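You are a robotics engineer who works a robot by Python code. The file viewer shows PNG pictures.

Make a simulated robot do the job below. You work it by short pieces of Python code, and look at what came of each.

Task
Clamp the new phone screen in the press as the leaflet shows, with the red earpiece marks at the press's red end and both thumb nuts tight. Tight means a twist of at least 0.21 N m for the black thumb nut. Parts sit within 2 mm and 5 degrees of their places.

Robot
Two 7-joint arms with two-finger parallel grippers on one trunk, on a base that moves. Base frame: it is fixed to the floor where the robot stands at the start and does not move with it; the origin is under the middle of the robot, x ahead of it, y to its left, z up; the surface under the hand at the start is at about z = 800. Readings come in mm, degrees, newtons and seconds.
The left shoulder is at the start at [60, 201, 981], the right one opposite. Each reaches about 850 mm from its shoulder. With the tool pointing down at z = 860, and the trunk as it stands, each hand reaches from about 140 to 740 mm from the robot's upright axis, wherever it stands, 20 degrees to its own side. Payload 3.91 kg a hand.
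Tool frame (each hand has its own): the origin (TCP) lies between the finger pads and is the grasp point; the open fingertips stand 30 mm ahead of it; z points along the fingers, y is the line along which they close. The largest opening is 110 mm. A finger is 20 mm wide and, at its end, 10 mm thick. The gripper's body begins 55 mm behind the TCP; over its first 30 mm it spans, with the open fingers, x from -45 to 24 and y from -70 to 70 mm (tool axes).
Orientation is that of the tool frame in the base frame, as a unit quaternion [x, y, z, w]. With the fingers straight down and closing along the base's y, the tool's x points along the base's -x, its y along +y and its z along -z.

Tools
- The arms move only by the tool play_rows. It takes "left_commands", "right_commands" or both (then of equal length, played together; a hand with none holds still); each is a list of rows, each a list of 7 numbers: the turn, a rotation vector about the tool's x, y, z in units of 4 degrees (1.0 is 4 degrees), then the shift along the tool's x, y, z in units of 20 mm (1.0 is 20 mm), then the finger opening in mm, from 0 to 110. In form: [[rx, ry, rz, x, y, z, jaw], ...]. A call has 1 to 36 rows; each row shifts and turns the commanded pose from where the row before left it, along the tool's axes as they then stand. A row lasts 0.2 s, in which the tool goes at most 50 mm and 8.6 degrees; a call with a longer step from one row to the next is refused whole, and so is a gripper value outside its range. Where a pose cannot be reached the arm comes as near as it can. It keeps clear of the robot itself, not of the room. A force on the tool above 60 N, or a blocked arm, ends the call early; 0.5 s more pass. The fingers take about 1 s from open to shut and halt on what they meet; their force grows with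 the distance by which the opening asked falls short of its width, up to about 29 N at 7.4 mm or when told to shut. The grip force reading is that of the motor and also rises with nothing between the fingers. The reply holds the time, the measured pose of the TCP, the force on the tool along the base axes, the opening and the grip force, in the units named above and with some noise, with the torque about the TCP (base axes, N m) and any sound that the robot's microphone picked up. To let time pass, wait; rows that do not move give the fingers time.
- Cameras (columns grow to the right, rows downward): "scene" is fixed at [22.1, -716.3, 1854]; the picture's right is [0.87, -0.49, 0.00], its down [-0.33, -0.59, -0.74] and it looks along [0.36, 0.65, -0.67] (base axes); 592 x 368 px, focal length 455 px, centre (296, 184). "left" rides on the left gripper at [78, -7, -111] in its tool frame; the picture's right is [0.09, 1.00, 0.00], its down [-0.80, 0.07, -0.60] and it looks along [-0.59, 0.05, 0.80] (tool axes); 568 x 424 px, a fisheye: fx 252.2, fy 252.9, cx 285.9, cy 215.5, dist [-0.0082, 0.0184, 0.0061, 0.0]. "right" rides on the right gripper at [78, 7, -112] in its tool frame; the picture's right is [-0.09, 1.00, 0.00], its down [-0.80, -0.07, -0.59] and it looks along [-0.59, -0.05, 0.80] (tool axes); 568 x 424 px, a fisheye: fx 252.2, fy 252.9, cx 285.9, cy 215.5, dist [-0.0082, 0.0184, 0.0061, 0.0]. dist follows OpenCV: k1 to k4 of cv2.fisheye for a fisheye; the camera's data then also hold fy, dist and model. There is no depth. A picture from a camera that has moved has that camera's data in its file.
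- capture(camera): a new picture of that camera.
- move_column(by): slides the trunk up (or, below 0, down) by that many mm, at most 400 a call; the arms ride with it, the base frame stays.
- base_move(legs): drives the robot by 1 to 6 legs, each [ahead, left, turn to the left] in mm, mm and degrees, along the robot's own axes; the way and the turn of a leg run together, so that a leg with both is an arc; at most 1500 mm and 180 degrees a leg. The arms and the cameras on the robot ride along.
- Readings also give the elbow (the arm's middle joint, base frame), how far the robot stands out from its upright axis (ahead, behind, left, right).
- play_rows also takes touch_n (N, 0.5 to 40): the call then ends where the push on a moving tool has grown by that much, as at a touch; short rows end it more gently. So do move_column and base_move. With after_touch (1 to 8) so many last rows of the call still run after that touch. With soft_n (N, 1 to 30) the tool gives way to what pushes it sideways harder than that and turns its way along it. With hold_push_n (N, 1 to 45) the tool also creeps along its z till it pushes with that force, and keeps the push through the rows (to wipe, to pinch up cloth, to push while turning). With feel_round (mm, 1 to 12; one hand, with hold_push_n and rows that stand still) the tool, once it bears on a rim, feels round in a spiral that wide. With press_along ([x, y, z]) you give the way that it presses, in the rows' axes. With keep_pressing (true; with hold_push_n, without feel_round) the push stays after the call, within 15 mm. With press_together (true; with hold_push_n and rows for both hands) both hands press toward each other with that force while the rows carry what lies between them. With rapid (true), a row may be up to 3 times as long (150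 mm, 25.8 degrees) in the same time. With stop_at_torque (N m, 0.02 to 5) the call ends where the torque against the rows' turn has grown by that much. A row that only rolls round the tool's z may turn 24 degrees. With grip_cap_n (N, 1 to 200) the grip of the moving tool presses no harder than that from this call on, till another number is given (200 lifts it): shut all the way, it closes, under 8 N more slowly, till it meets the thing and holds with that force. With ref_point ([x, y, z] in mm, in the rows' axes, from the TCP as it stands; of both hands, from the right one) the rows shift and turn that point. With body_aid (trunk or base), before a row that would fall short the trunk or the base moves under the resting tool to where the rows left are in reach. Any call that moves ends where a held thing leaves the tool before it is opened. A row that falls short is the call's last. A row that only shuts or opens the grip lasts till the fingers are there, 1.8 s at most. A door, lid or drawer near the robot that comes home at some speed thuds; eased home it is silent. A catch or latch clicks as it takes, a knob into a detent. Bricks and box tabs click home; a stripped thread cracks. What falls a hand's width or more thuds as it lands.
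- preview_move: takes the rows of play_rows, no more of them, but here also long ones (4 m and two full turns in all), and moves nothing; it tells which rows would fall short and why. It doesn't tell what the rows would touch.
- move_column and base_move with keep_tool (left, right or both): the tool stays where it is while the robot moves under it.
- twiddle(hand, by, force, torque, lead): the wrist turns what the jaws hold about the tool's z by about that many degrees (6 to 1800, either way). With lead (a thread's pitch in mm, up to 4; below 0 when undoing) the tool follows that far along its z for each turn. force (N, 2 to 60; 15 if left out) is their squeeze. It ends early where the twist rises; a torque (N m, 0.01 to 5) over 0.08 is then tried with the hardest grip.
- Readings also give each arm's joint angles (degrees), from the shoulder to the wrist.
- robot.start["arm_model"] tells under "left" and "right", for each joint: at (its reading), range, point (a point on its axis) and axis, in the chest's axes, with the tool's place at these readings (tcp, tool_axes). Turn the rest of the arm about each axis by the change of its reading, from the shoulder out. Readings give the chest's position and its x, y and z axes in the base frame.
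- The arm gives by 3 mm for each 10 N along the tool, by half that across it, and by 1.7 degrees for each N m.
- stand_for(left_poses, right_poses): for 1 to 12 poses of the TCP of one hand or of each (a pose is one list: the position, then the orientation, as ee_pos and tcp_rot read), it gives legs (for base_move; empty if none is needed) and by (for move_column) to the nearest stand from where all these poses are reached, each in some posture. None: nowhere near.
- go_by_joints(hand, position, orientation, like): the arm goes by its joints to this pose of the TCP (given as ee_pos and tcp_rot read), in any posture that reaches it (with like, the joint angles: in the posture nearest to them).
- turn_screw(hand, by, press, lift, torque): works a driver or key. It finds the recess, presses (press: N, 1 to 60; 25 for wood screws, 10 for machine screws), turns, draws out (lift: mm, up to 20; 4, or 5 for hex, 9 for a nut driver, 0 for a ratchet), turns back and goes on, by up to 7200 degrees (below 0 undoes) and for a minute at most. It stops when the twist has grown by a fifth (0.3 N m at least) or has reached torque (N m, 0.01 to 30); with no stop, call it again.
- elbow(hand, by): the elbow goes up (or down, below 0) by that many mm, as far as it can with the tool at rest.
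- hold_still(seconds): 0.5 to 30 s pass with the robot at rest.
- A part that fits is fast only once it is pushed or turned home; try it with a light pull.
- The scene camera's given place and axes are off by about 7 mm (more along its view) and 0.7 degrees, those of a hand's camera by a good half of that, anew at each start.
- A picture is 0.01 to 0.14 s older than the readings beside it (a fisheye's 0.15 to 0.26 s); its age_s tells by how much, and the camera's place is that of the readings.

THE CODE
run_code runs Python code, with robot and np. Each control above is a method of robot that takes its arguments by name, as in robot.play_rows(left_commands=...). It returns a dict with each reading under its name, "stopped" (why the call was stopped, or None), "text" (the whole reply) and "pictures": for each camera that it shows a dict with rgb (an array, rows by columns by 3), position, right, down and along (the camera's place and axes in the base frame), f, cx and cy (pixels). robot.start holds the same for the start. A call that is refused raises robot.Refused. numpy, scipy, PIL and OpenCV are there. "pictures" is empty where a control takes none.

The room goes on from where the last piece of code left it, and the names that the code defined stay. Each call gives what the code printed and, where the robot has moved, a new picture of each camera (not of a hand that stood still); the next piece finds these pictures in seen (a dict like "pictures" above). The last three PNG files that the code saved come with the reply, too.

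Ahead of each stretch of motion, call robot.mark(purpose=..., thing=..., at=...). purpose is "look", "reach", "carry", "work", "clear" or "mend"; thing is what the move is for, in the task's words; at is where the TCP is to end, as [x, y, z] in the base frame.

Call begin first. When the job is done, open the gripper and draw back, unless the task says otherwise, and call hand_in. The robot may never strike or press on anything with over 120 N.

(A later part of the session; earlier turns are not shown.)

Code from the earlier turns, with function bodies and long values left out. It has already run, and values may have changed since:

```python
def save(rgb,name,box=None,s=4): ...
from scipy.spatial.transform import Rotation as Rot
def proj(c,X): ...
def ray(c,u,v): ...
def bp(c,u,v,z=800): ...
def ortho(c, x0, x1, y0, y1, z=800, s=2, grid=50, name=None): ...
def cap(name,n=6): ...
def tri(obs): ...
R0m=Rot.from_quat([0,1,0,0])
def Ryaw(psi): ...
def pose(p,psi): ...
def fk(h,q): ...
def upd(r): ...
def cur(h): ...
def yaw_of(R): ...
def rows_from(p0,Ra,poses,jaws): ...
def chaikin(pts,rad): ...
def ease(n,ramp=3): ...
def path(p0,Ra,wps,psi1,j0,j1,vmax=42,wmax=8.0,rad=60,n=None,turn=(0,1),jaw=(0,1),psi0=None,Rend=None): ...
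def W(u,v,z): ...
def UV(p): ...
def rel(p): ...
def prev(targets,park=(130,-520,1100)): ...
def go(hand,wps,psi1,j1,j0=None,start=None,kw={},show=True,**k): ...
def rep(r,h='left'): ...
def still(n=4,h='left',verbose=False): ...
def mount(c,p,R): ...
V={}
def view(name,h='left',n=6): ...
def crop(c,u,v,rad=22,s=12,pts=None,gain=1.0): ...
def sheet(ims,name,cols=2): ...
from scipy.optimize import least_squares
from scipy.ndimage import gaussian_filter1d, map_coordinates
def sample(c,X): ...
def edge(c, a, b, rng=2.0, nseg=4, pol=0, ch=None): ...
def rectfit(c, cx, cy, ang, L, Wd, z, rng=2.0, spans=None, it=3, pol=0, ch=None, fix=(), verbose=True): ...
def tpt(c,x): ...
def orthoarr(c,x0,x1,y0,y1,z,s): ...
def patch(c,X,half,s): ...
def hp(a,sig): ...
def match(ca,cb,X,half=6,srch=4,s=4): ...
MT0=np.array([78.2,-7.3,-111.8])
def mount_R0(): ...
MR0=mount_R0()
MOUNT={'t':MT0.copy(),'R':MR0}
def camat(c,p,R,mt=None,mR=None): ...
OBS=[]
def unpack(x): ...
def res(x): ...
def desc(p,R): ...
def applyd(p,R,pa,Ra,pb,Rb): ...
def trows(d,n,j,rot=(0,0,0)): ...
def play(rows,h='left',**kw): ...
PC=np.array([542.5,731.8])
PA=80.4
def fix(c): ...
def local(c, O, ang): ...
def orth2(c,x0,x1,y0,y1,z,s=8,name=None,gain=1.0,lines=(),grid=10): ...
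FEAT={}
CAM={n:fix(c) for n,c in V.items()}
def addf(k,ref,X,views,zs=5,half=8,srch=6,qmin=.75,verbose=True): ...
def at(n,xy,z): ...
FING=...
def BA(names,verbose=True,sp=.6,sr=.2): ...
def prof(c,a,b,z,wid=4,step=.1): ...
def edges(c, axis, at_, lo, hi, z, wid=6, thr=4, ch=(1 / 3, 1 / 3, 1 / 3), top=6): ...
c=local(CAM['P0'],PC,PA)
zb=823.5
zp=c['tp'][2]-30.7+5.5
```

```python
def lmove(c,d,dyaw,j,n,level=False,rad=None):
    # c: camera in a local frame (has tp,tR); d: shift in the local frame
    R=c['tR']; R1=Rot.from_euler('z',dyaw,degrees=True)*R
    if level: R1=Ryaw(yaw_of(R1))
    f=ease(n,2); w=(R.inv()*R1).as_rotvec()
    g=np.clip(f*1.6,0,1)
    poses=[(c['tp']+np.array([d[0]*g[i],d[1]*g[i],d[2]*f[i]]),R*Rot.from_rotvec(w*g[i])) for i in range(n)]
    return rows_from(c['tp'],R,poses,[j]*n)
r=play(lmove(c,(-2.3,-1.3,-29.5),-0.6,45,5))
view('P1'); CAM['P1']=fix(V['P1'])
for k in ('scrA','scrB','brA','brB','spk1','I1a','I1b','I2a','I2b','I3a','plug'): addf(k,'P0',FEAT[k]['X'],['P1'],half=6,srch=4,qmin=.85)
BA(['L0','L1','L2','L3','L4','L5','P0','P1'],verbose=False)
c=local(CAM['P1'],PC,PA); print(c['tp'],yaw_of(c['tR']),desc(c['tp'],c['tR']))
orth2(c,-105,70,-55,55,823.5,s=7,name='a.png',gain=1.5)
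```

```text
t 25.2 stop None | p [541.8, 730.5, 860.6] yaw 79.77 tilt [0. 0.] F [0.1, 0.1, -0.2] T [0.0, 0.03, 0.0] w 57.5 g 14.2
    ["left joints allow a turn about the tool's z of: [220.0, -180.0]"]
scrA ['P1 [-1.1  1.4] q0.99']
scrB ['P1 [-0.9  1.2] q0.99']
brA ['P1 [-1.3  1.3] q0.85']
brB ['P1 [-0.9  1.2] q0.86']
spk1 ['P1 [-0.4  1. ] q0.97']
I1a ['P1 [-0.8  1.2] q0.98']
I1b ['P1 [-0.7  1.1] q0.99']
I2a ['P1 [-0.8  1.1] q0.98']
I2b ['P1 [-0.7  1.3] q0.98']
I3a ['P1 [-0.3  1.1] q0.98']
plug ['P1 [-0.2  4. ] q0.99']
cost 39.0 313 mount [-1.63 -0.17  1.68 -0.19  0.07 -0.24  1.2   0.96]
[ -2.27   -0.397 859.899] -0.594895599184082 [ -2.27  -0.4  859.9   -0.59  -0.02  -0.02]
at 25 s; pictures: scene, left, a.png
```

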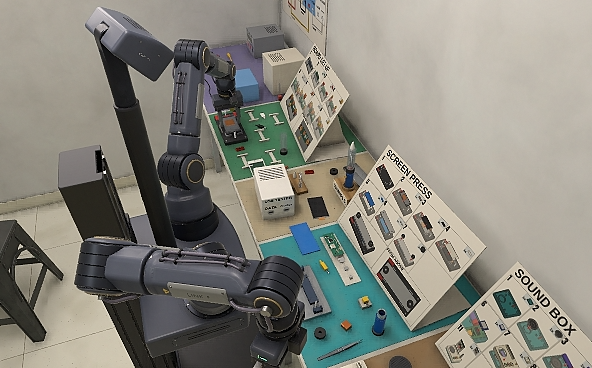

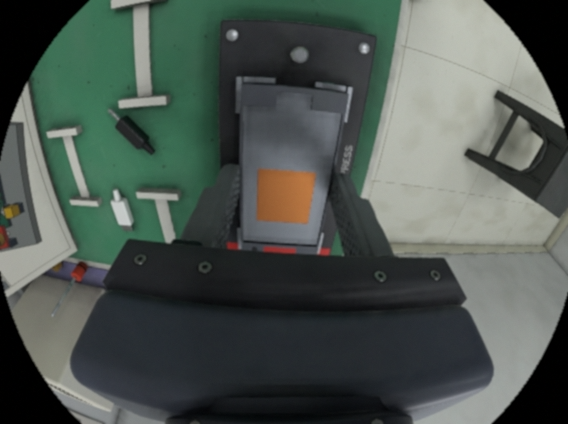

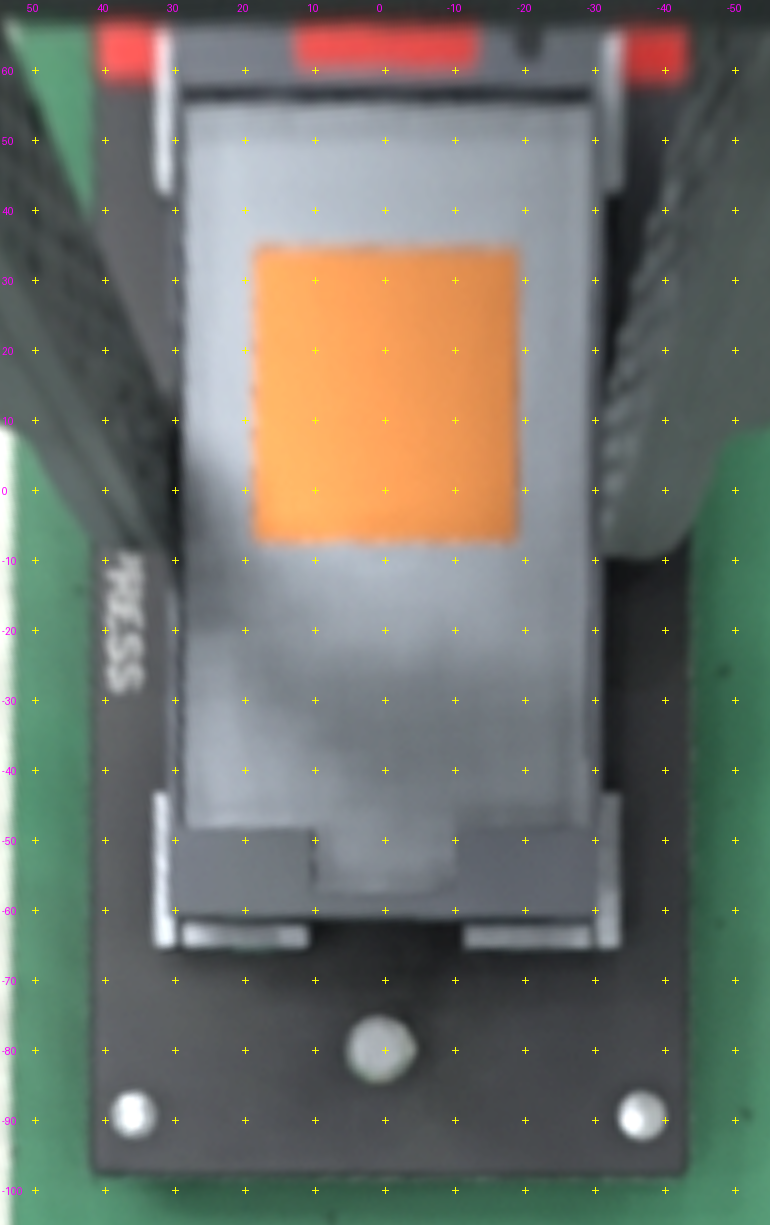

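```python
for y in (-22,22): print('end leg y',y,edges(c,0,y,-70,-57,zb))
for x in (-55,-48,50,58): print('side legs',x,edges(c,1,x,-38,-27,zb,4),edges(c,1,x,27,38,zb,4))
print('leg ends y',edges(c,1,-63.8,-18,18,zb,1.5))
print('leg ends x',edges(c,0,-32.3,-48,-38,zb,1.5),edges(c,0,32,-48,-38,zb,1.5),edges(c,0,-32.6,38,48,zb,1.5),edges(c,0,31.8,38,48,zb,1.5))
zp=c['tp'][2]-31.4+5.5
for y in (-5,0,5): print('frame end',y,edges(c,0,y,-66,-54,zp,6,thr=2))
for x in (-35,-25,20,30): print('frame sides',x,edges(c,1,x,-34,-23,zp,6,thr=2),edges(c,1,x,23,34,zp,6,thr=2))
rectfit(c,8.5,0,0,40,36,zp-2.2)
c1=local(CAM['L1'],PC,PA)
for y in (-20,20): print('L1 ends',edges(c1,0,y,-70,-57,zb,8),edges(c1,0,y,57,70,zb,8))
for x in (-52,52): print('L1 sides',edges(c1,1,x,-38,-26,zb,8),edges(c1,1,x,26,38,zb,8))
```

```text
end leg y -22 [(-65.5, 42), (-62.35, -33), (-60.85, 26)]
end leg y 22 [(-68.3, -5), (-65.3, 41), (-62.3, -29), (-60.7, 24)]
side legs -55 [(-33.5, 31), (-30.45, -11)] [(31.05, 57), (32.85, -72)]
side legs -48 [(-33.5, 29), (-30.75, -8), (-29.15, 6)] [(28.45, -18), (31.0, 45), (32.9, -66)]
side legs 50 [(-34.2, 23), (-31.35, -7), (-29.45, 18)] [(28.3, -31), (30.45, 46), (32.75, -53)]
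side legs 58 [(-34.0, 24), (-31.1, -17)] [(30.35, 41), (32.8, -44)]
leg ends y [(-11.25, -45), (10.95, 52), (15.05, -14)]
leg ends x [(-43.3, -31)] [(-43.3, -50)] [(42.4, 21)] [(42.55, 30)]
frame end -5 [(-62.55, 33), (-60.15, -2), (-59.0, 6), (-56.45, 3), (-54.95, 2)]
frame end 0 [(-62.4, 33), (-59.05, 13), (-56.25, 3)]
frame end 5 [(-64.85, -3), (-62.45, 36), (-59.0, 9), (-56.1, 3), (-55.0, 3)]
frame sides -35 [(-32.4, -5), (-29.2, 29), (-26.85, 15), (-25.25, -4), (-23.55, 2)] [(23.45, -3), (25.95, -33), (27.15, 19), (28.4, -16), (31.75, 4), (33.65, 4)]
frame sides -25 [(-32.7, -3), (-30.95, -2), (-29.35, 35), (-27.1, 22)] [(25.75, -22), (27.05, 21), (28.35, -14), (31.6, 37), (33.5, 2)]
frame sides 20 [(-33.0, -18), (-29.5, 25), (-27.5, 25), (-25.05, -2)] [(25.85, -41), (27.4, 5), (28.5, -6), (33.6, -5)]
frame sides 30 [(-31.6, -5), (-29.6, 32), (-27.7, 20), (-24.85, -2)] [(25.95, -38), (28.45, -6)]
rect [ 8.35 -0.61  0.12 39.6  35.72] rms 0.05
L1 ends [(-65.8, 31), (-61.25, -30)] [(60.05, 28), (65.25, -24)]
L1 ends [(-69.1, -4), (-65.6, 38), (-61.35, -34)] [(60.0, 35), (65.4, -29)]
L1 sides [(-37.55, -4), (-34.05, 34), (-29.55, -31)] [(29.05, 34), (33.3, -32)]
L1 sides [(-33.9, 31), (-29.15, -31)] [(28.85, 33), (33.45, -31)]
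at 25 s; pictures: none, as the robot has not moved
```

```python
rows=trows((-1.1,0.1,1.0),1,45,rot=(0,0,.25))+trows((0,0,1),1,45)+trows((0,0,14),9,45)
r=play(rows,touch_n=2.5)
def look(name,ref,keys=('scrA','scrB','spk1','I1a','I1b','I2a','I2b','I3a','plug'),verbose=False):
    view(name); CAM[name]=fix(V[name]); c=CAM[name]; pts=[];uv=[]
    for k in keys:
        f=FEAT[k]
        rf=ref if ref in f['obs'] else list(f['obs'])[-1]
        addf(k,rf,f['X'],[name],half=6,srch=5,qmin=.85,verbose=verbose)
        if name in f['obs']: pts.append(f['X']);uv.append(f['obs'][name])
    base=(V[name]['tp']+(V[name]['position']-V[name]['tR'].apply(MT0)))/2
    mk=lambda d: camat(V[name],base+d[:3],Rot.from_rotvec(np.radians(d[3:]))*V[name]['tR'])
    if pts:
        s=least_squares(lambda d: np.r_[((proj(mk(d),np.array(pts))-np.array(uv))/.25).ravel(),d[:3]/.7,d[3:]/.2],np.zeros(6),loss='soft_l1')
        CAM[name]=mk(s.x); print(name,len(pts),'pts cost %.1f'%s.cost,'corr',s.x.round(2))
    c=local(CAM[name],PC,PA); print('local pose',desc(c['tp'],c['tR'])); return c
c=look('P2','P1')
orth2(c,-105,70,-55,55,822,s=7,name='a.png',gain=1.5)
```

```text
t 27.1 stop stopped in row 7 (left hand): the force on the tool changed by as much as was asked; the commanded pose now lies on the row's line, as far along as the tool got | p [544.3, 730.4, 854.0] yaw 79.29 tilt [-0.16  0.02] F [-0.2, -0.3, 1.2] T [-0.04, 0.02, 0.02] w 57.5 g 13.9
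    ["left joints allow a turn about the tool's z of: [220.0, -180.0]", "stopped in row 7 (left hand): the force on the tool changed by as much as was asked; the commanded pose now lies on the row's line, as far along as the tool got"]
P2 9 pts cost 8.1 corr [-0.59  0.54 -0.85  0.09 -0.04  0.13]
local pose [ -1.1   -0.67 853.6   -0.98  -0.14  -0.08]
at 27 s; pictures: scene, left, a.png
```

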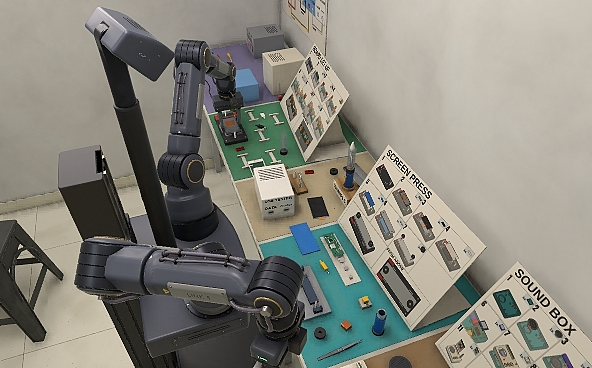

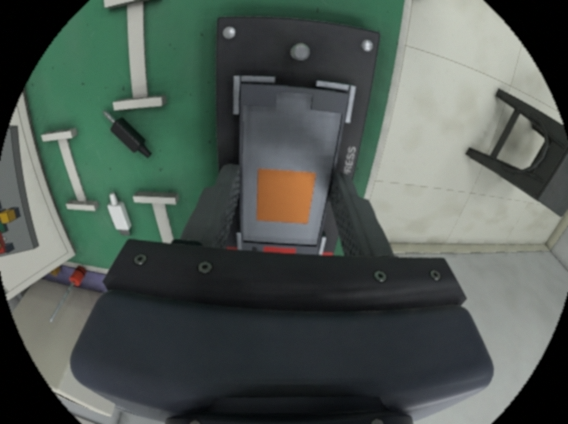

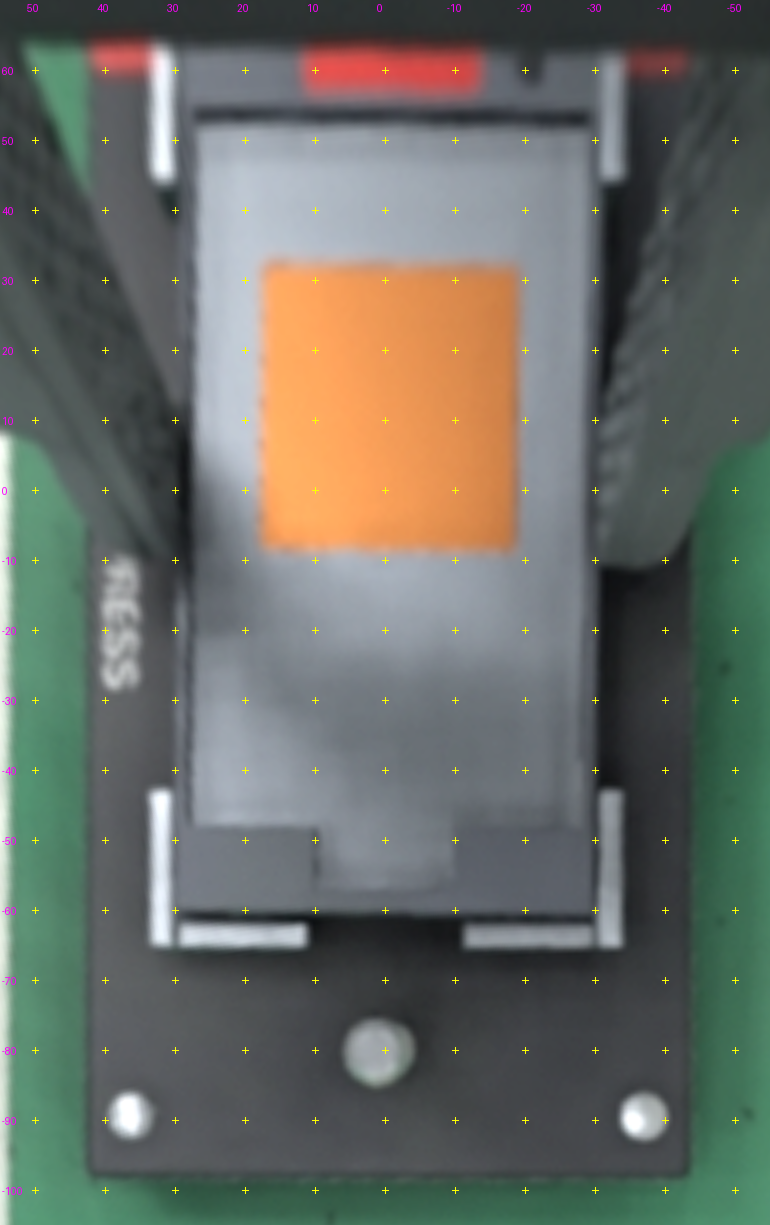

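```python
def tcam(c): return camat(c,np.zeros(3),R0m)   # tool-frame camera: x = -tool x, y = tool y, z = -tool z
for n in ('L6','P0','P1','P2'):
    t=tcam(V[n]); print(n); rectfit(t,10.6,0,0,39.6,35.7,-28.1)
    print('  ',edges(t,0,0,-66,-54,-25.9,8,thr=8),edges(t,0,0,46,58,-25.9,8,thr=8), edges(t,0,20,-55,-42,-25.9,8,thr=8))
Fs=[];Ts=[]
r=upd(robot.hold_still(seconds=1.0)); rep(r)
zp=c['tp'][2]-31.4+5.5
for y in (-22,22): print('end leg y',y,edges(c,0,y,-70,-57,zb))
for x in (-55,-48,50,58): print('side legs',x,edges(c,1,x,-38,-27,zb,4),edges(c,1,x,27,38,zb,4))
for y in (0,): print('frame end',y,edges(c,0,y,-66,-54,zp,6,thr=2))
rectfit(c,9.5,0,0,40,36,zp-2.2)
save(V['P2']['rgb'],'a.png',(215,60,375,260),6)
```

```text
L6
rect [10.6  -0.1   0.52 39.6  35.57] rms 0.03
   [(-62.8, -8), (-60.55, -14), (-59.4, 14), (-56.9, 36)] [(47.85, -25), (50.05, 24), (57.55, -17)] [(-48.4, 19)]
P0
rect [10.6  -0.13  0.59 39.55 35.68] rms 0.05
   [(-60.25, 22), (-56.85, 11)] [(47.95, -34), (50.15, 22), (57.55, -16)] [(-48.4, 26)]
P1
rect [10.6  -0.12  0.68 39.6  35.7 ] rms 0.06
   [(-60.15, 34), (-56.8, 12)] [(47.95, -33), (50.15, 22), (57.55, -15)] [(-48.4, 26)]
P2
rect [10.64 -0.14  0.7  39.62 35.68] rms 0.05
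   [(-60.1, 34), (-56.85, 12)] [(48.0, -31), (50.2, 21), (57.55, -15)] [(-48.45, 26)]
t 28.1 stop None | p [544.0, 730.3, 853.6] yaw 79.45 tilt [ 0.07 -0.09] F [1.0, 0.8, 0.2] T [-0.04, -0.03, 0.12] w 57.5 g 14.0
end leg y -22 [(-68.7, -5), (-65.5, 59), (-62.35, -50), (-60.8, 31)]
end leg y 22 [(-68.25, -5), (-67.1, -4), (-65.45, 79), (-62.2, -74), (-60.45, 37)]
side legs -55 [(-33.65, 45), (-30.45, -50), (-29.25, 24)] [(28.9, -8), (30.3, 62), (32.95, -67)]
side legs -48 [(-33.55, 46), (-30.45, -46), (-29.15, 16)] [(27.25, -12), (28.15, 7), (28.95, -4), (30.3, 64), (32.95, -75)]
side legs 50 [(-33.9, 37), (-30.75, -31)] [(28.1, -4), (29.95, 59), (32.9, -56)]
side legs 58 [(-34.0, 26), (-30.85, -17)] [(28.0, -7), (29.9, 48), (32.9, -48)]
frame end 0 [(-65.15, -2), (-61.15, 34), (-57.9, 13), (-55.0, 3), (-54.55, 3)]
rect [ 9.6  -0.92 -0.31 39.65 35.7 ] rms 0.05
at 28 s; pictures: scene, a.png
```

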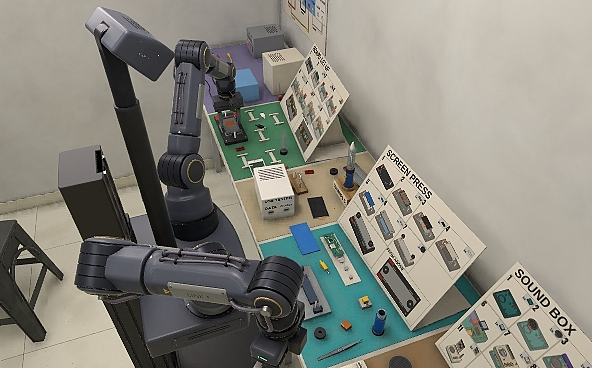

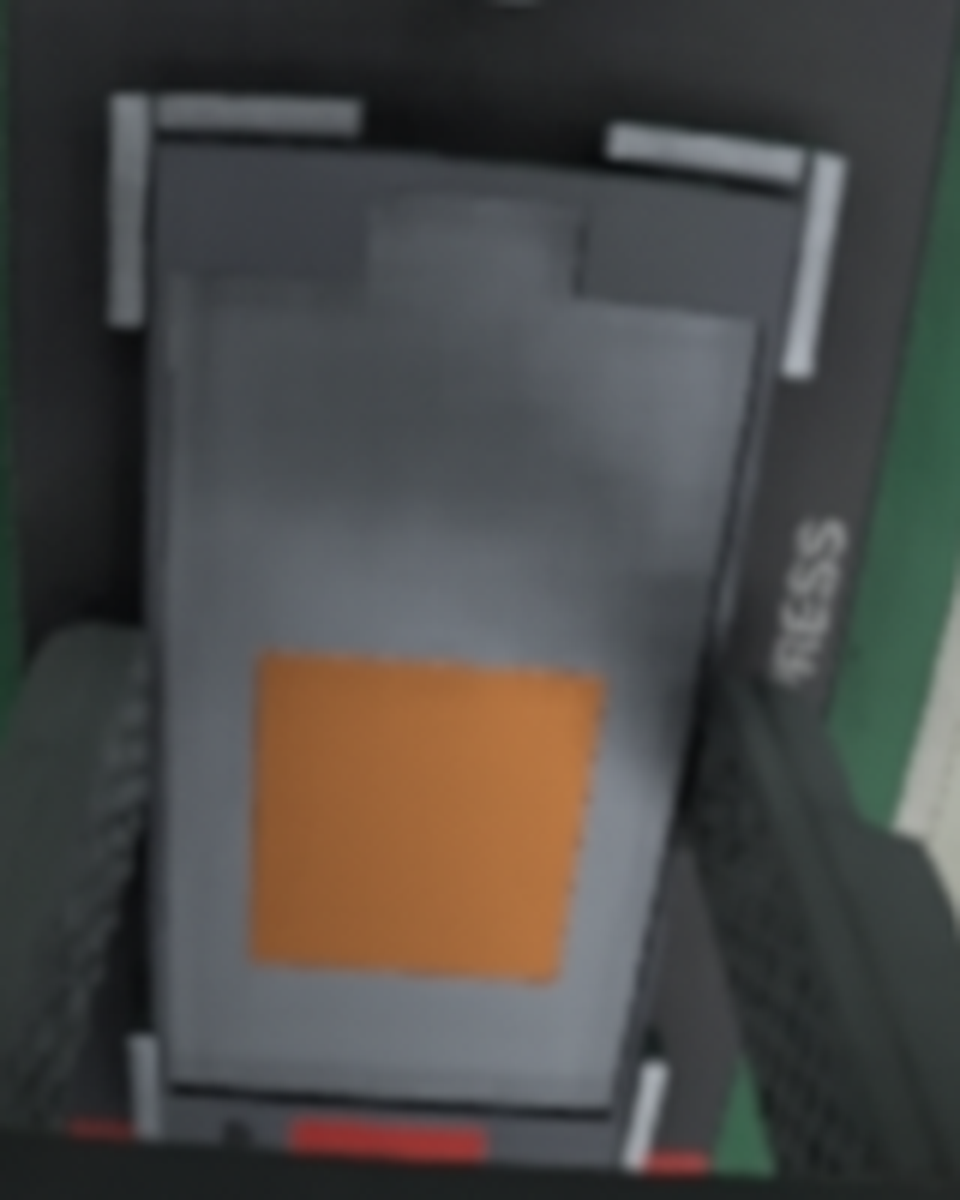

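```python
rows=trows((0,0.2,0.8),1,45,rot=(0,0,-.3))+trows((0,0,8),6,45)
r=play(rows,touch_n=5)
c=look('P3','P2')
t=tcam(V['P3']); rectfit(t,10.6,0,0,39.6,35.7,-28.1)
rectfit(c,9.5,0,0,40,36,c['tp'][2]-28.1)
save(V['P3']['rgb'],'a.png',(215,60,375,260),6)
```

```text
t 30.1 stop stopped in row 7 (left hand): the force on the tool changed by as much as was asked; the commanded pose now lies on the row's line, as far along as the tool got | p [542.9, 731.8, 848.1] yaw 79.77 tilt [0. 0.] F [0.2, 0.0, -0.8] T [-0.03, 0.0, 0.04] w 57.5 g 14.1
    ["left joints allow a turn about the tool's z of: [220.0, -180.0]", "stopped in row 7 (left hand): the force on the tool changed by as much as was asked; the commanded pose now lies on the row's line, as far along as the tool got"]
P3 9 pts cost 8.4 corr [-0.4  -0.06 -1.44 -0.06  0.01  0.05]
local pose [ -0.83  -0.09 846.91  -0.58  -0.     0.06]
rect [10.6  -0.15  0.63 39.55 35.7 ] rms 0.05
rect [ 9.74 -0.34  0.05 39.53 35.68] rms 0.05
at 30 s; pictures: scene, left, a.png
```

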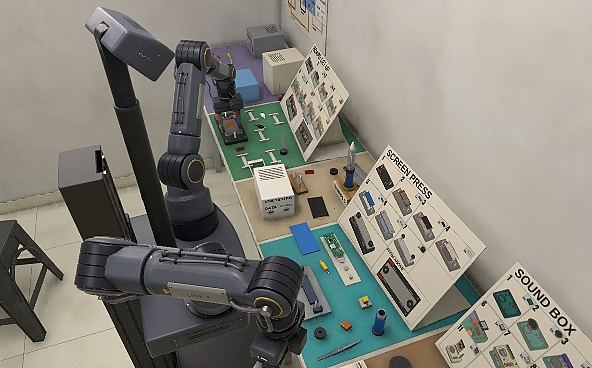

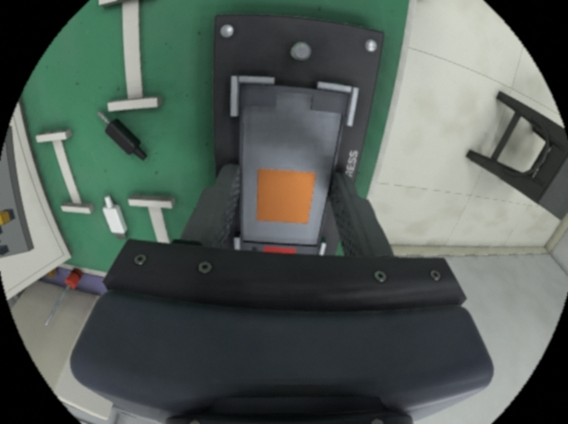

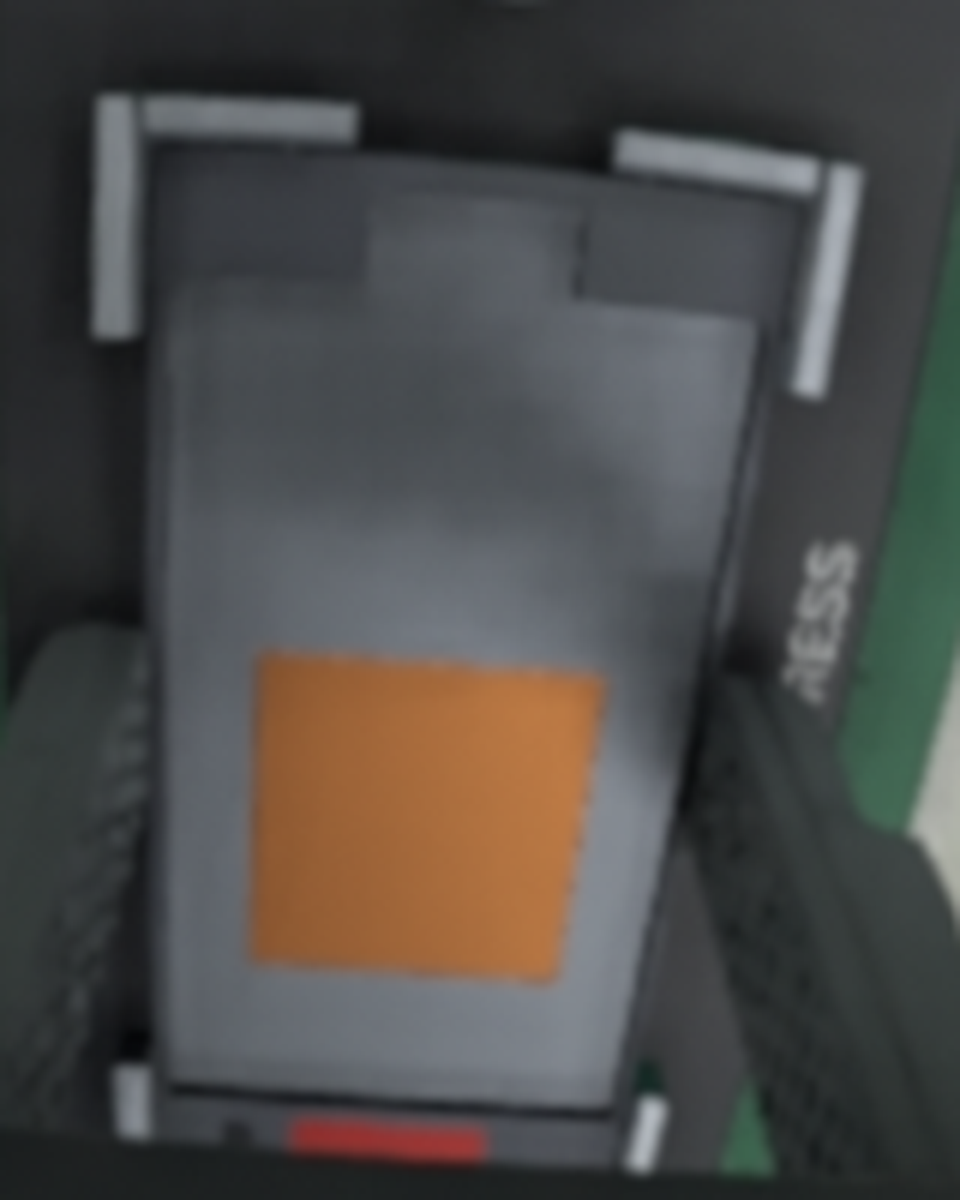

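```python
robot.mark(purpose='clear',thing='phone frame',at=[542.5,731.8,895])
rows=trows((0,0,0),1,68)+[[0,0,0,0,0,-d/20,68] for d in (4,12,17,11,4)]
r=play(rows)
c=look('P4','P0')
orth2(c,-105,110,-55,55,821.5,s=6,name='a.png',gain=1.4)
```

```text
t 32.3 stop None | p [541.7, 732.0, 894.6] yaw 79.77 tilt [0. 0.] F [-1.2, 0.5, -0.3] T [0.0, 0.0, 0.0] w 67.4 g 0.1
    ["left joints allow a turn about the tool's z of: [220.0, -180.0]"]
P4 9 pts cost 4.9 corr [-0.07 -0.36  0.41 -0.02  0.    0.05]
local pose [ -0.24   0.29 895.51  -0.58  -0.     0.02]
at 32 s; pictures: scene, left, a.png
```

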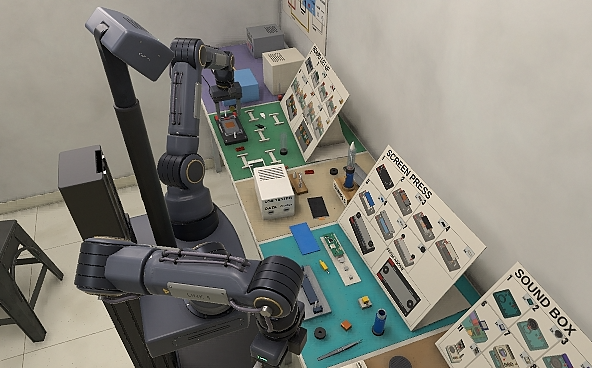

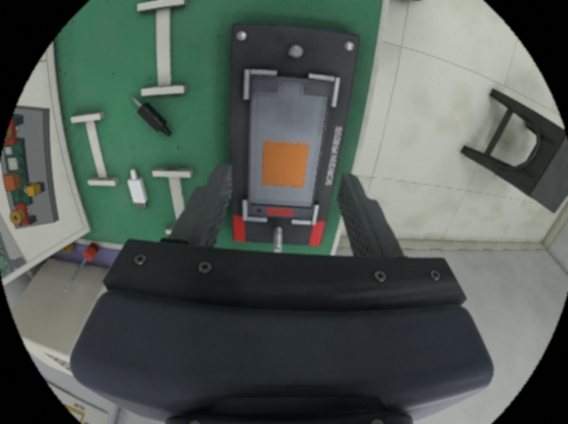

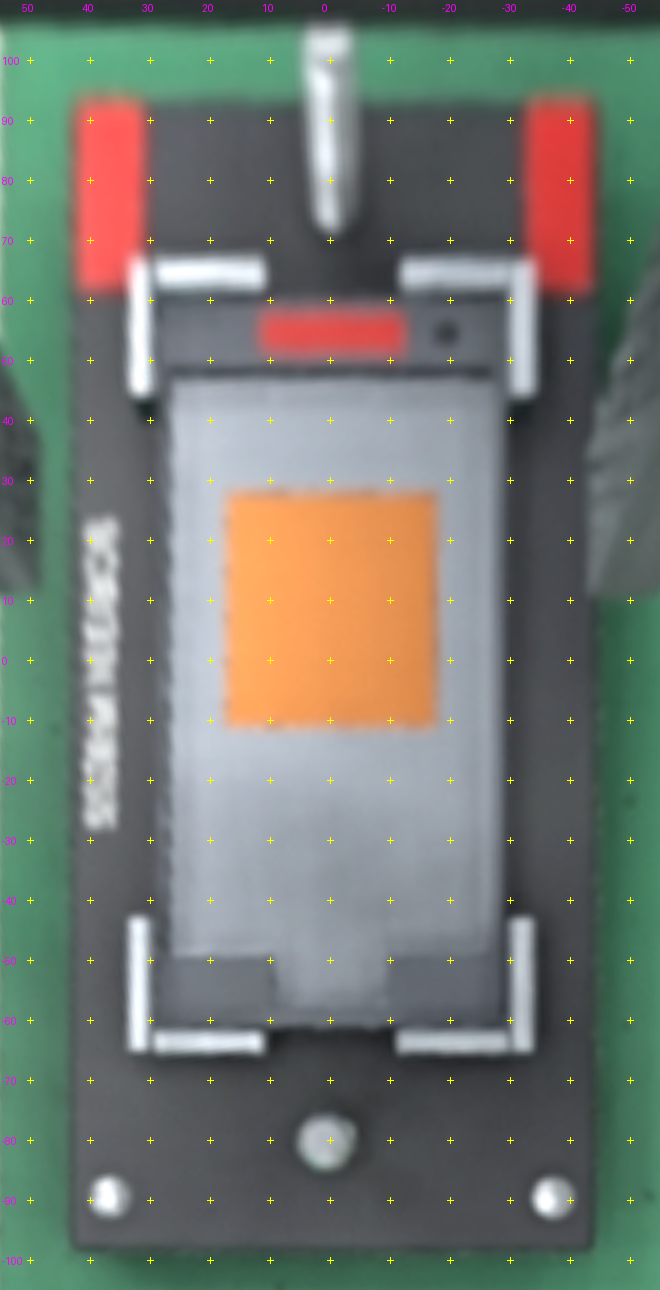

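```python
for k in ('scrA','scrB'): print(k,FEAT[k]['X'])
zf=821.0
print('pocket ends',[ (y,edges(c,0,y,-54,-44,zf,8,thr=6),edges(c,0,y,42,54,zf,8,thr=6)) for y in (-18,18)])
print('pocket sides',[ (x,edges(c,1,x,-32,-23,zf,8,thr=6),edges(c,1,x,23,32,zf,8,thr=6)) for x in (-35,0,35)])
rectfit(c,9.5,0,0,40,36,818.8)
for n in ('L1','L2','L3','L4'):
    cc=CAM[n]; print(n)
    if n=='L1': rectfit(cc,615,177,73.5,93,52,802,rng=3,spans=[(0,-40,25),(1,-40,40),(2,-22,-5),(3,-20,20)],pol=1)
ortho(CAM['L4'],550,680,100,240,z=802,s=7,grid=10,name='a.png')
ortho(CAM['L1'],560,880,80,360,z=802,s=3.5,grid=20,name='b.png')
```

```text
scrA [490.247 649.908 816.091]
scrB [564.848 637.026 816.784]
pocket ends [(-18, [(-49.1, 8)], [(47.25, -26), (49.45, 14), (53.05, -6)]), (18, [(-49.3, 21)], [(47.1, -31), (49.3, 17)])]
pocket sides [(-35, [(-28.8, 24)], [(26.55, -26), (28.95, -9)]), (0, [(-28.95, 25), (-27.45, 17)], [(26.45, -32), (28.95, -7)]), (35, [(-29.25, 23)], [(26.4, -32), (28.75, -8)])]
rect [ 9.64 -0.26  0.15 39.57 35.72] rms 0.05
L1
rect [616.53 180.32  72.27  93.51  51.09] rms 0.21
L2
L3
L4
at 32 s; pictures: a.png, b.png
```

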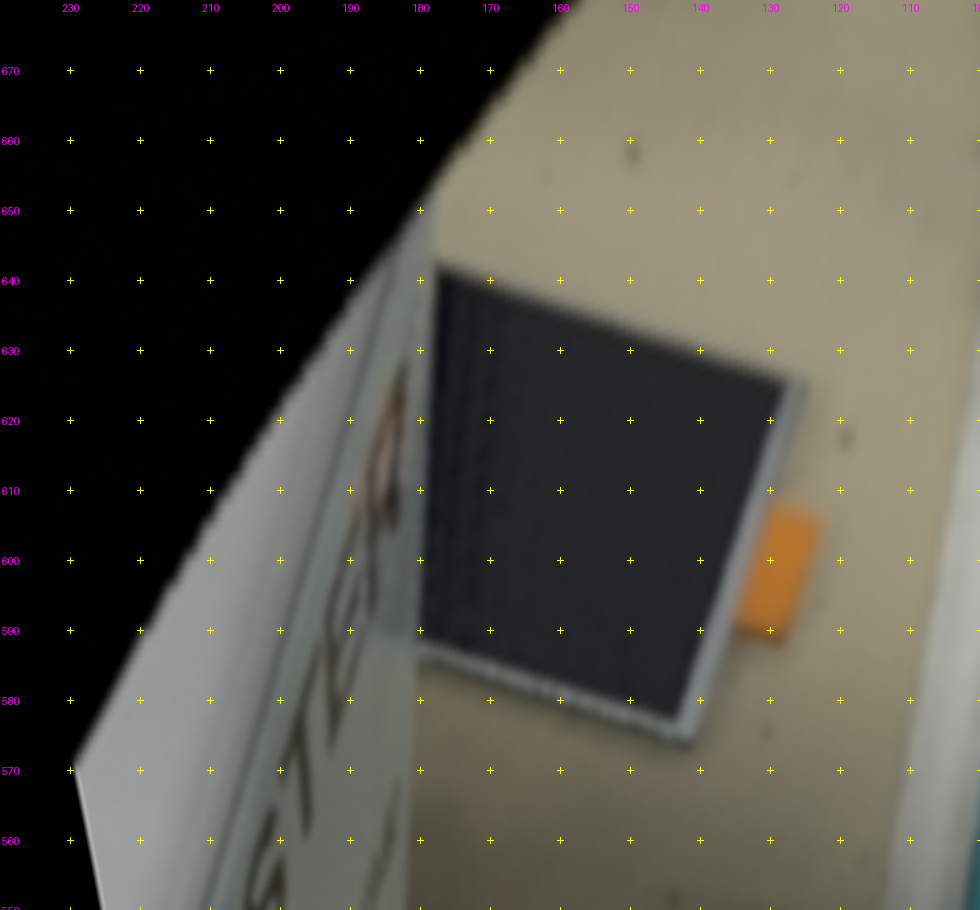

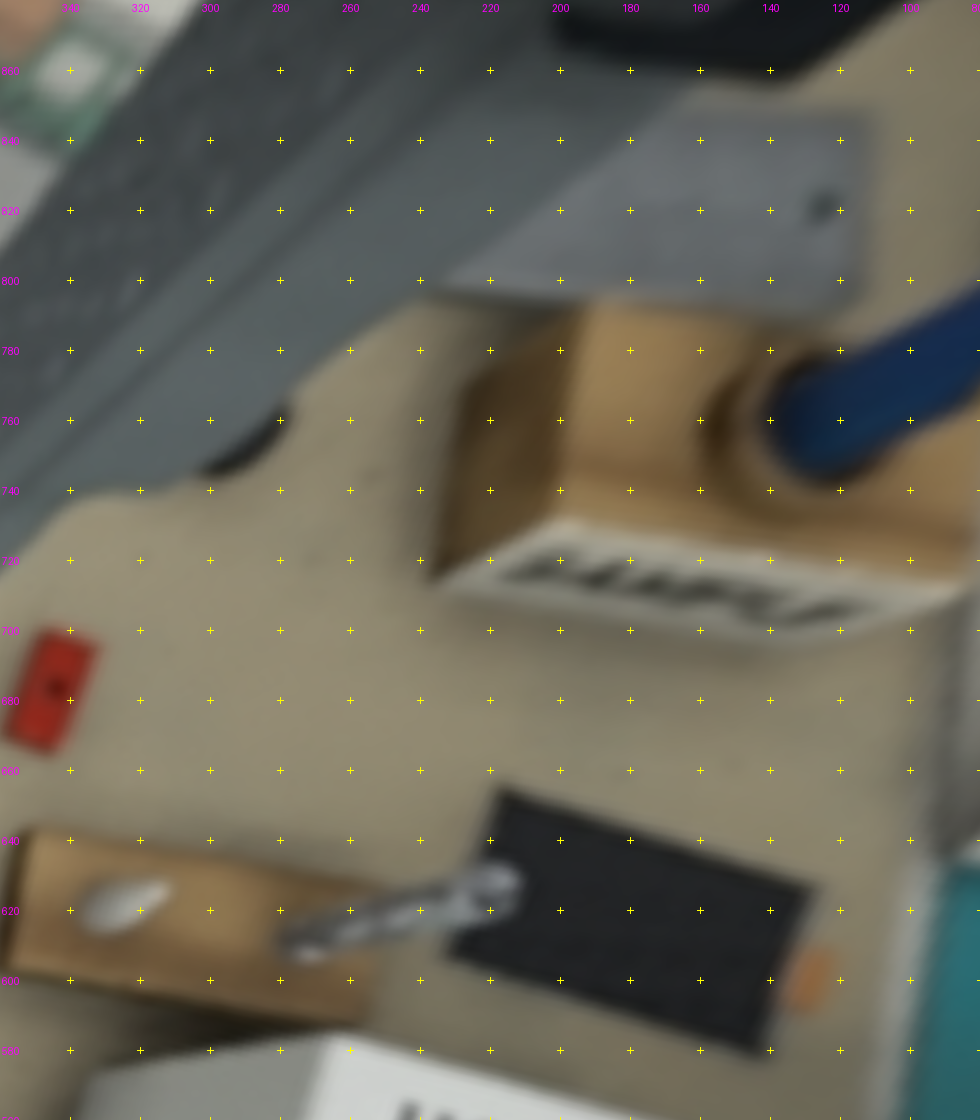

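```python
p0,Ra=cur('left')
wps=[np.array([545,715,975]),np.array([608,205,975]),np.array([614.6,178.7,875])]
rows=path(p0,Ra,wps,72.3,68,66,rad=60,vmax=42); print(len(rows)); print(robot.preview_move(left_commands=rows)['text'])
robot.mark(purpose='reach',thing='display',at=[614.6,178.7,831])
r=play(rows)
view('D0'); CAM['D0']=fix(V['D0'])
ortho(CAM['D0'],550,680,100,240,z=802,s=7,grid=10,name='a.png')
save(V['D0']['rgb'],'b.png',(0,0,284,300),4)
```

```text
19
every row is in reach
t 37.2 stop None | p [616.1, 179.2, 878.4] yaw 72.50 tilt [ 0.23 -0.12] F [0.1, -0.6, -0.3] T [0.0, 0.0, 0.03] w 66.6 g 0.1
    ["left joints allow a turn about the tool's z of: [320.0, -120.0]"]
at 37 s; pictures: scene, left, a.png, b.png
```

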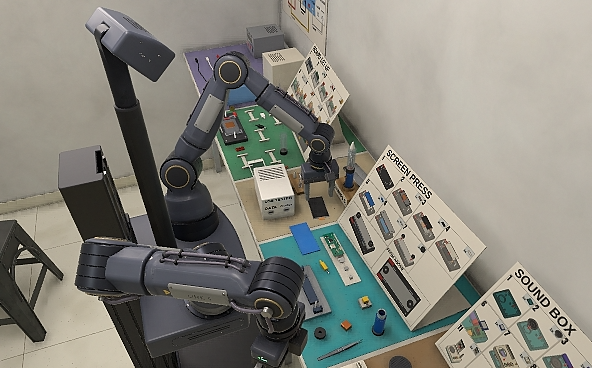

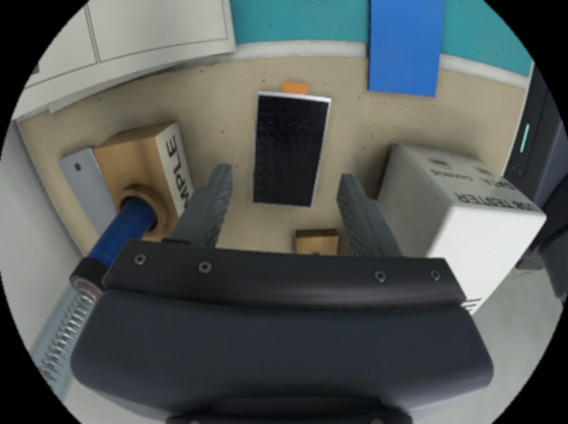

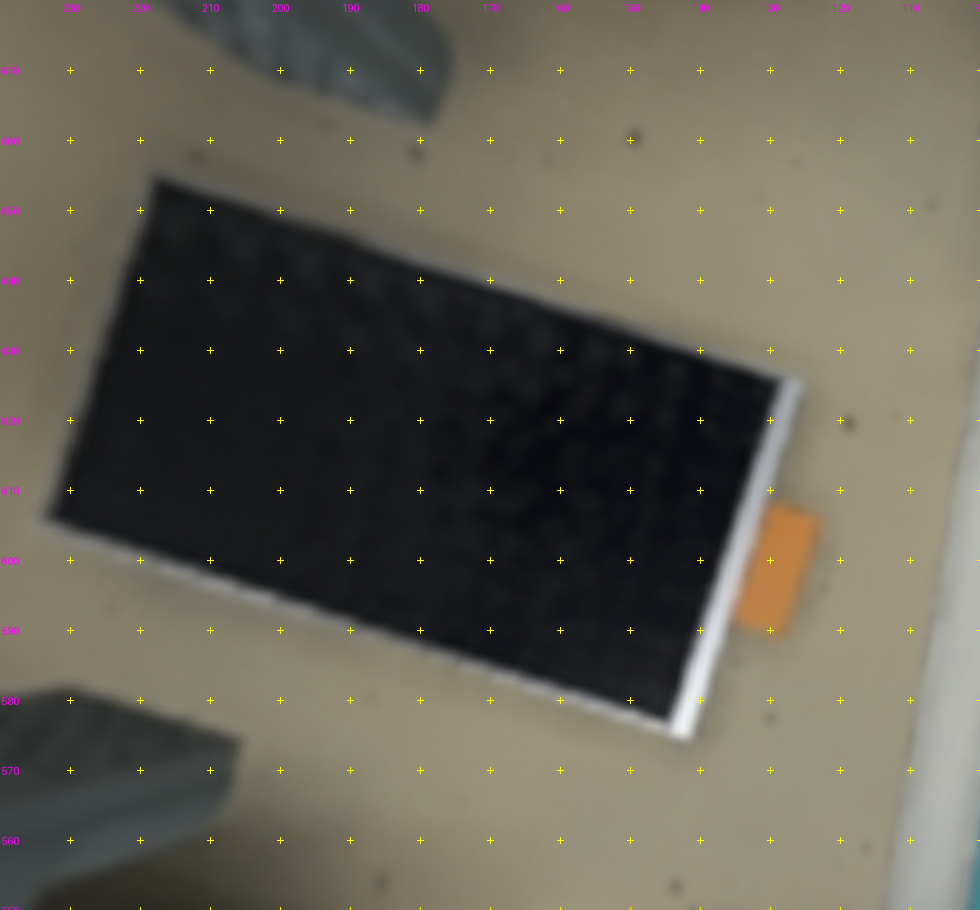

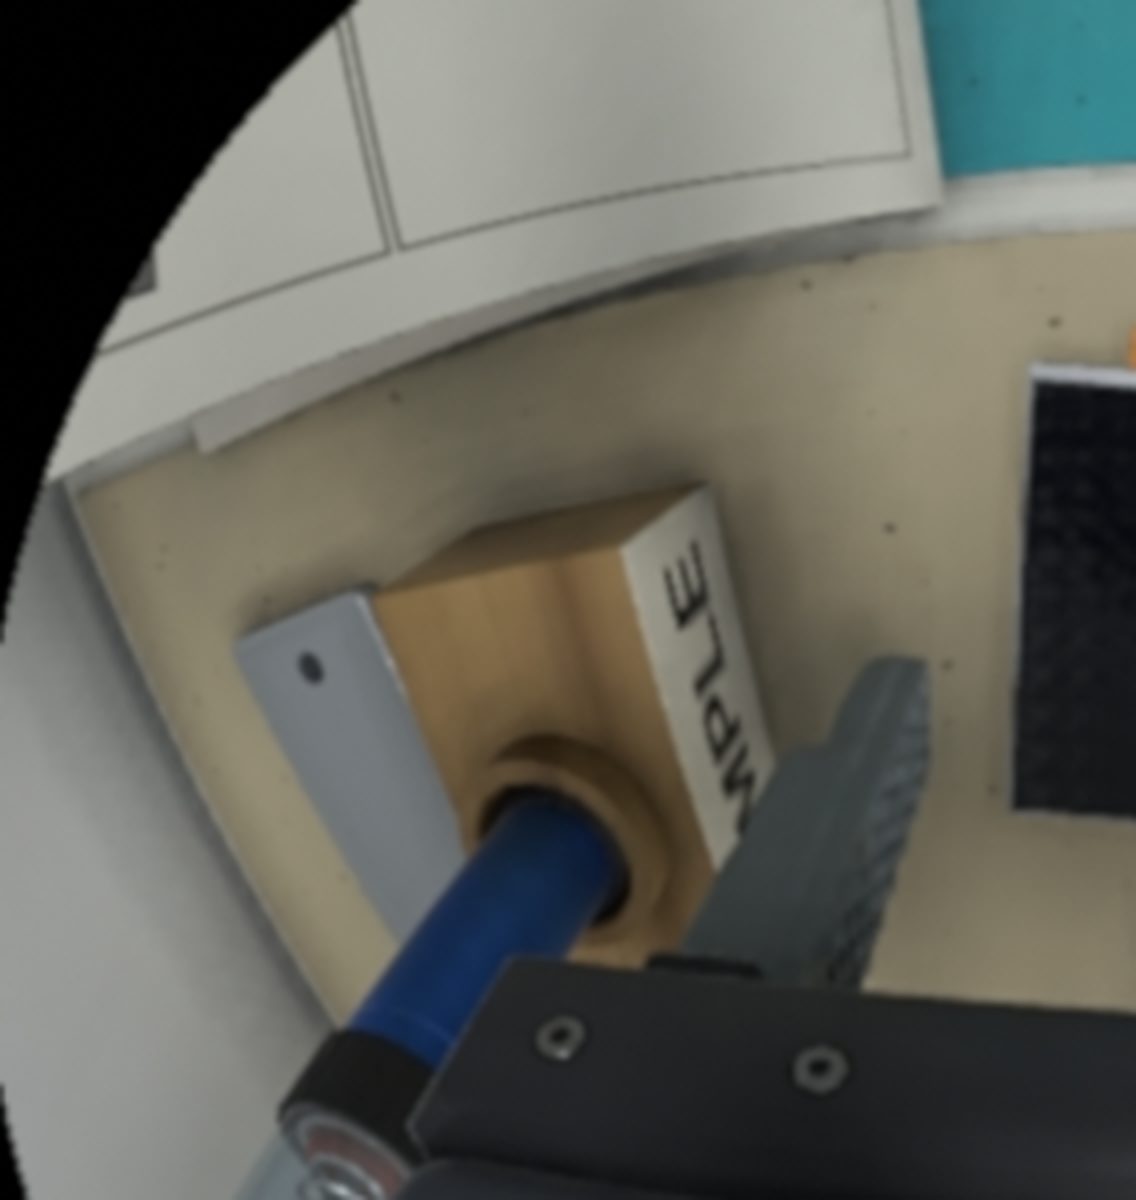

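```python
for k,X in {'s6':(659.8,149.4,800),'s7':(619,118.8,800),'s8':(577.5,130,800),'s9':(553.2,143.3,800)}.items():
    addf(k,'D0',X,['L3','L4','L5'],zs=.3,half=4,srch=4,qmin=.7)
for k in ('sp2','sp3','flex','disp','tape','padA','padB'): addf(k,'L3',FEAT[k]['X'],['D0'],half=5,srch=4,qmin=.75)
BA(['L0','L1','L2','L3','L4','L5','P0','P1','P3','P4','D0'],verbose=False)
c=CAM['D0']; print(desc(c['tp'],c['tR']),FEAT['disp']['X'],FEAT['flex']['X'])
x=rectfit(c,616,180,72.3,93.5,51,802,rng=1.5,pol=1)   # black area
cl=local(c,x[:2],x[2])
print(edges(cl,0,18,-56,-42,802,8),edges(cl,0,0,-62,-42,802,8),edges(cl,0,0,42,54,802,12))
for xx in(-35,0,30): print(edges(cl,1,xx,-32,-22,802,10,thr=2),edges(cl,1,xx,22,32,802,10,thr=2))
print('flex',edges(cl,1,-53,-14,14,801.5,3,ch=(1,0,-1)))
```

```text
s6 ['L3 None q0.00', 'L4 [ 0.  -0.7] q0.92', 'L5 [ 0.2 -0.7] q0.92']
s7 ['L3 [-0.  -0.8] q0.91', 'L4 [-0.  -0.7] q0.94', 'L5 [ 0.1 -0.7] q0.91']
s8 ['L3 [ 0.  -0.8] q0.95', 'L4 [ 0.  -0.5] q0.94', 'L5 [ 0.3 -0.7] q0.95']
s9 ['L3 [ 0.2 -0.6] q0.89', 'L4 [ 0.2 -0.6] q0.92', 'L5 [ 0.4 -0.6] q0.94']
sp2 ['D0 [0.  1.1] q0.67']
sp3 ['D0 [-0.2  1.1] q0.75']
flex ['D0 [-0.2  0.5] q0.95']
disp ['D0 [-0.3  0.5] q0.97']
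tape ['D0 None q0.00']
padA ['D0 [-0.4  0.7] q0.71']
padB ['D0 [0.3 0.5] q0.63']
cost 53.4 405 mount [-1.74 -0.15  1.92 -0.19  0.07 -0.23  1.12  0.96]
[615.93 178.45 877.9   72.46   0.23  -0.12] [577.159 135.107 801.167] [600.978 123.103 800.565]
rect [615.39 179.94  71.89  93.25  51.17] rms 0.09
[(-53.5, -5), (-49.95, 62), (-46.6, -98)] [(-61.65, -5), (-59.35, -4), (-57.45, 4), (-49.9, 40), (-46.6, -89)] [(46.6, 28)]
[(-30.15, -4), (-28.5, -3), (-25.55, -54), (-23.5, 2)] [(25.45, 71), (27.55, -19), (29.35, 2), (31.4, 3)]
[(-30.8, -3), (-25.5, -45), (-23.65, 2)] [(25.7, 48), (31.5, 2)]
[(-31.3, -2), (-25.75, -29)] [(23.3, -2), (25.55, 48), (27.85, -10), (31.55, 2)]
flex [(-8.85, 36), (9.1, -33)]
at 37 s; pictures: none, as the robot has not moved
```

```python
DC=np.array([615.03,178.85]);DA=71.9
cl=local(CAM['D0'],DC,DA); print(desc(cl['tp'],cl['tR']))
rows=lmove(cl,(-cl['tp'][0],-cl['tp'][1],838-cl['tp'][2]),-yaw_of(cl['tR']),61,5,level=True)
r=play(rows)
def look2(name,ref,keys,O,A):
    look(name,ref,keys); c=local(CAM[name],O,A); print('  in part frame',desc(c['tp'],c['tR'])); return c
DK=('s6','s7','s8','s9','padA','padB','sp3','sp2')
cl=look2('D1','D0',DK,DC,DA)
rectfit(cl,1.15,0,0,93.3,51.2,802,rng=2,pol=1,spans=[(0,-42,-12),(1,-42,-12),(2,-20,20),(3,-20,20),(0,20,40),(1,20,40)])
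```

```text
[ -0.1   -0.98 877.9    0.56   0.23  -0.12]
t 38.5 stop None | p [615.4, 177.9, 836.1] yaw 71.61 tilt [-0.04  0.25] F [-1.1, 0.2, -0.8] T [-0.01, -0.01, 0.0] w 61.8 g 0.0
    ["left joints allow a turn about the tool's z of: [320.0, -120.0]"]
D1 4 pts cost 5.0 corr [ 0.75  1.06  2.7   0.01 -0.05  0.1 ]
local pose [-532.72 -164.3   839.68   -8.69    0.      0.23]
  in part frame [  0.47  -0.51 839.68  -0.19   0.     0.23]
rect [ 1.02 -0.03 -0.02 93.31 51.33] rms 0.06
at 39 s; pictures: scene, left
```

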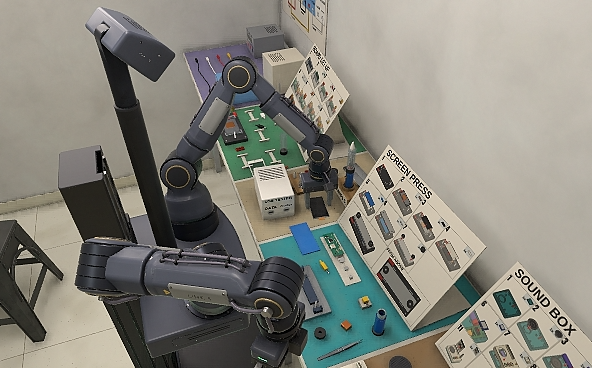

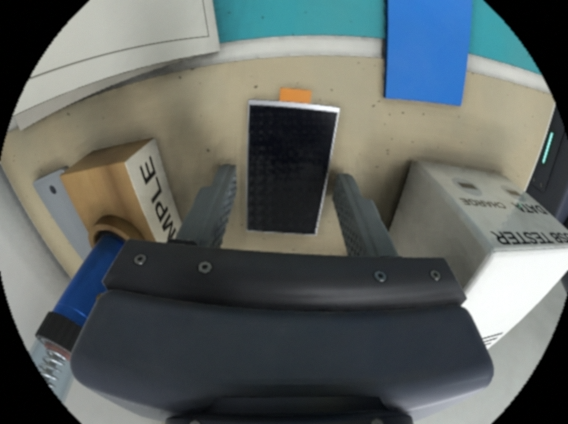

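```python
r=play(trows((0.4,0.5,4.5),2,61,rot=(0,0,-.15))+trows((0,0,9),7,61),touch_n=2.5)
cl=look2('D2','D1',DK,DC,DA)
rectfit(cl,1.15,0,0,93.3,51.2,802,rng=2,pol=1,spans=[(0,-42,-14),(1,-42,-14),(2,-20,20),(3,-20,20)],fix=())
```

```text
t 40.3 stop stopped in row 6 (left hand): the force on the tool changed by as much as was asked; the commanded pose now lies on the row's line, as far along as the tool got | p [614.9, 178.8, 829.5] yaw 71.61 tilt [-0.11  0.35] F [0.0, 0.4, 0.6] T [0.0, 0.0, 0.0] w 61.8 g 0.0
    ["left joints allow a turn about the tool's z of: [320.0, -120.0]", "stopped in row 6 (left hand): the force on the tool changed by as much as was asked; the commanded pose now lies on the row's line, as far along as the tool got"]
D2 4 pts cost 2.4 corr [ 1.17  0.58 -0.07  0.03 -0.06  0.08]
local pose [-533.25 -164.12  830.51   -8.71   -0.07    0.3 ]
  in part frame [ -0.08  -0.4  830.51  -0.21  -0.07   0.3 ]
rect [ 1.04  0.05  0.1  93.29 51.5 ] rms 0.04
at 40 s; pictures: scene, left
```

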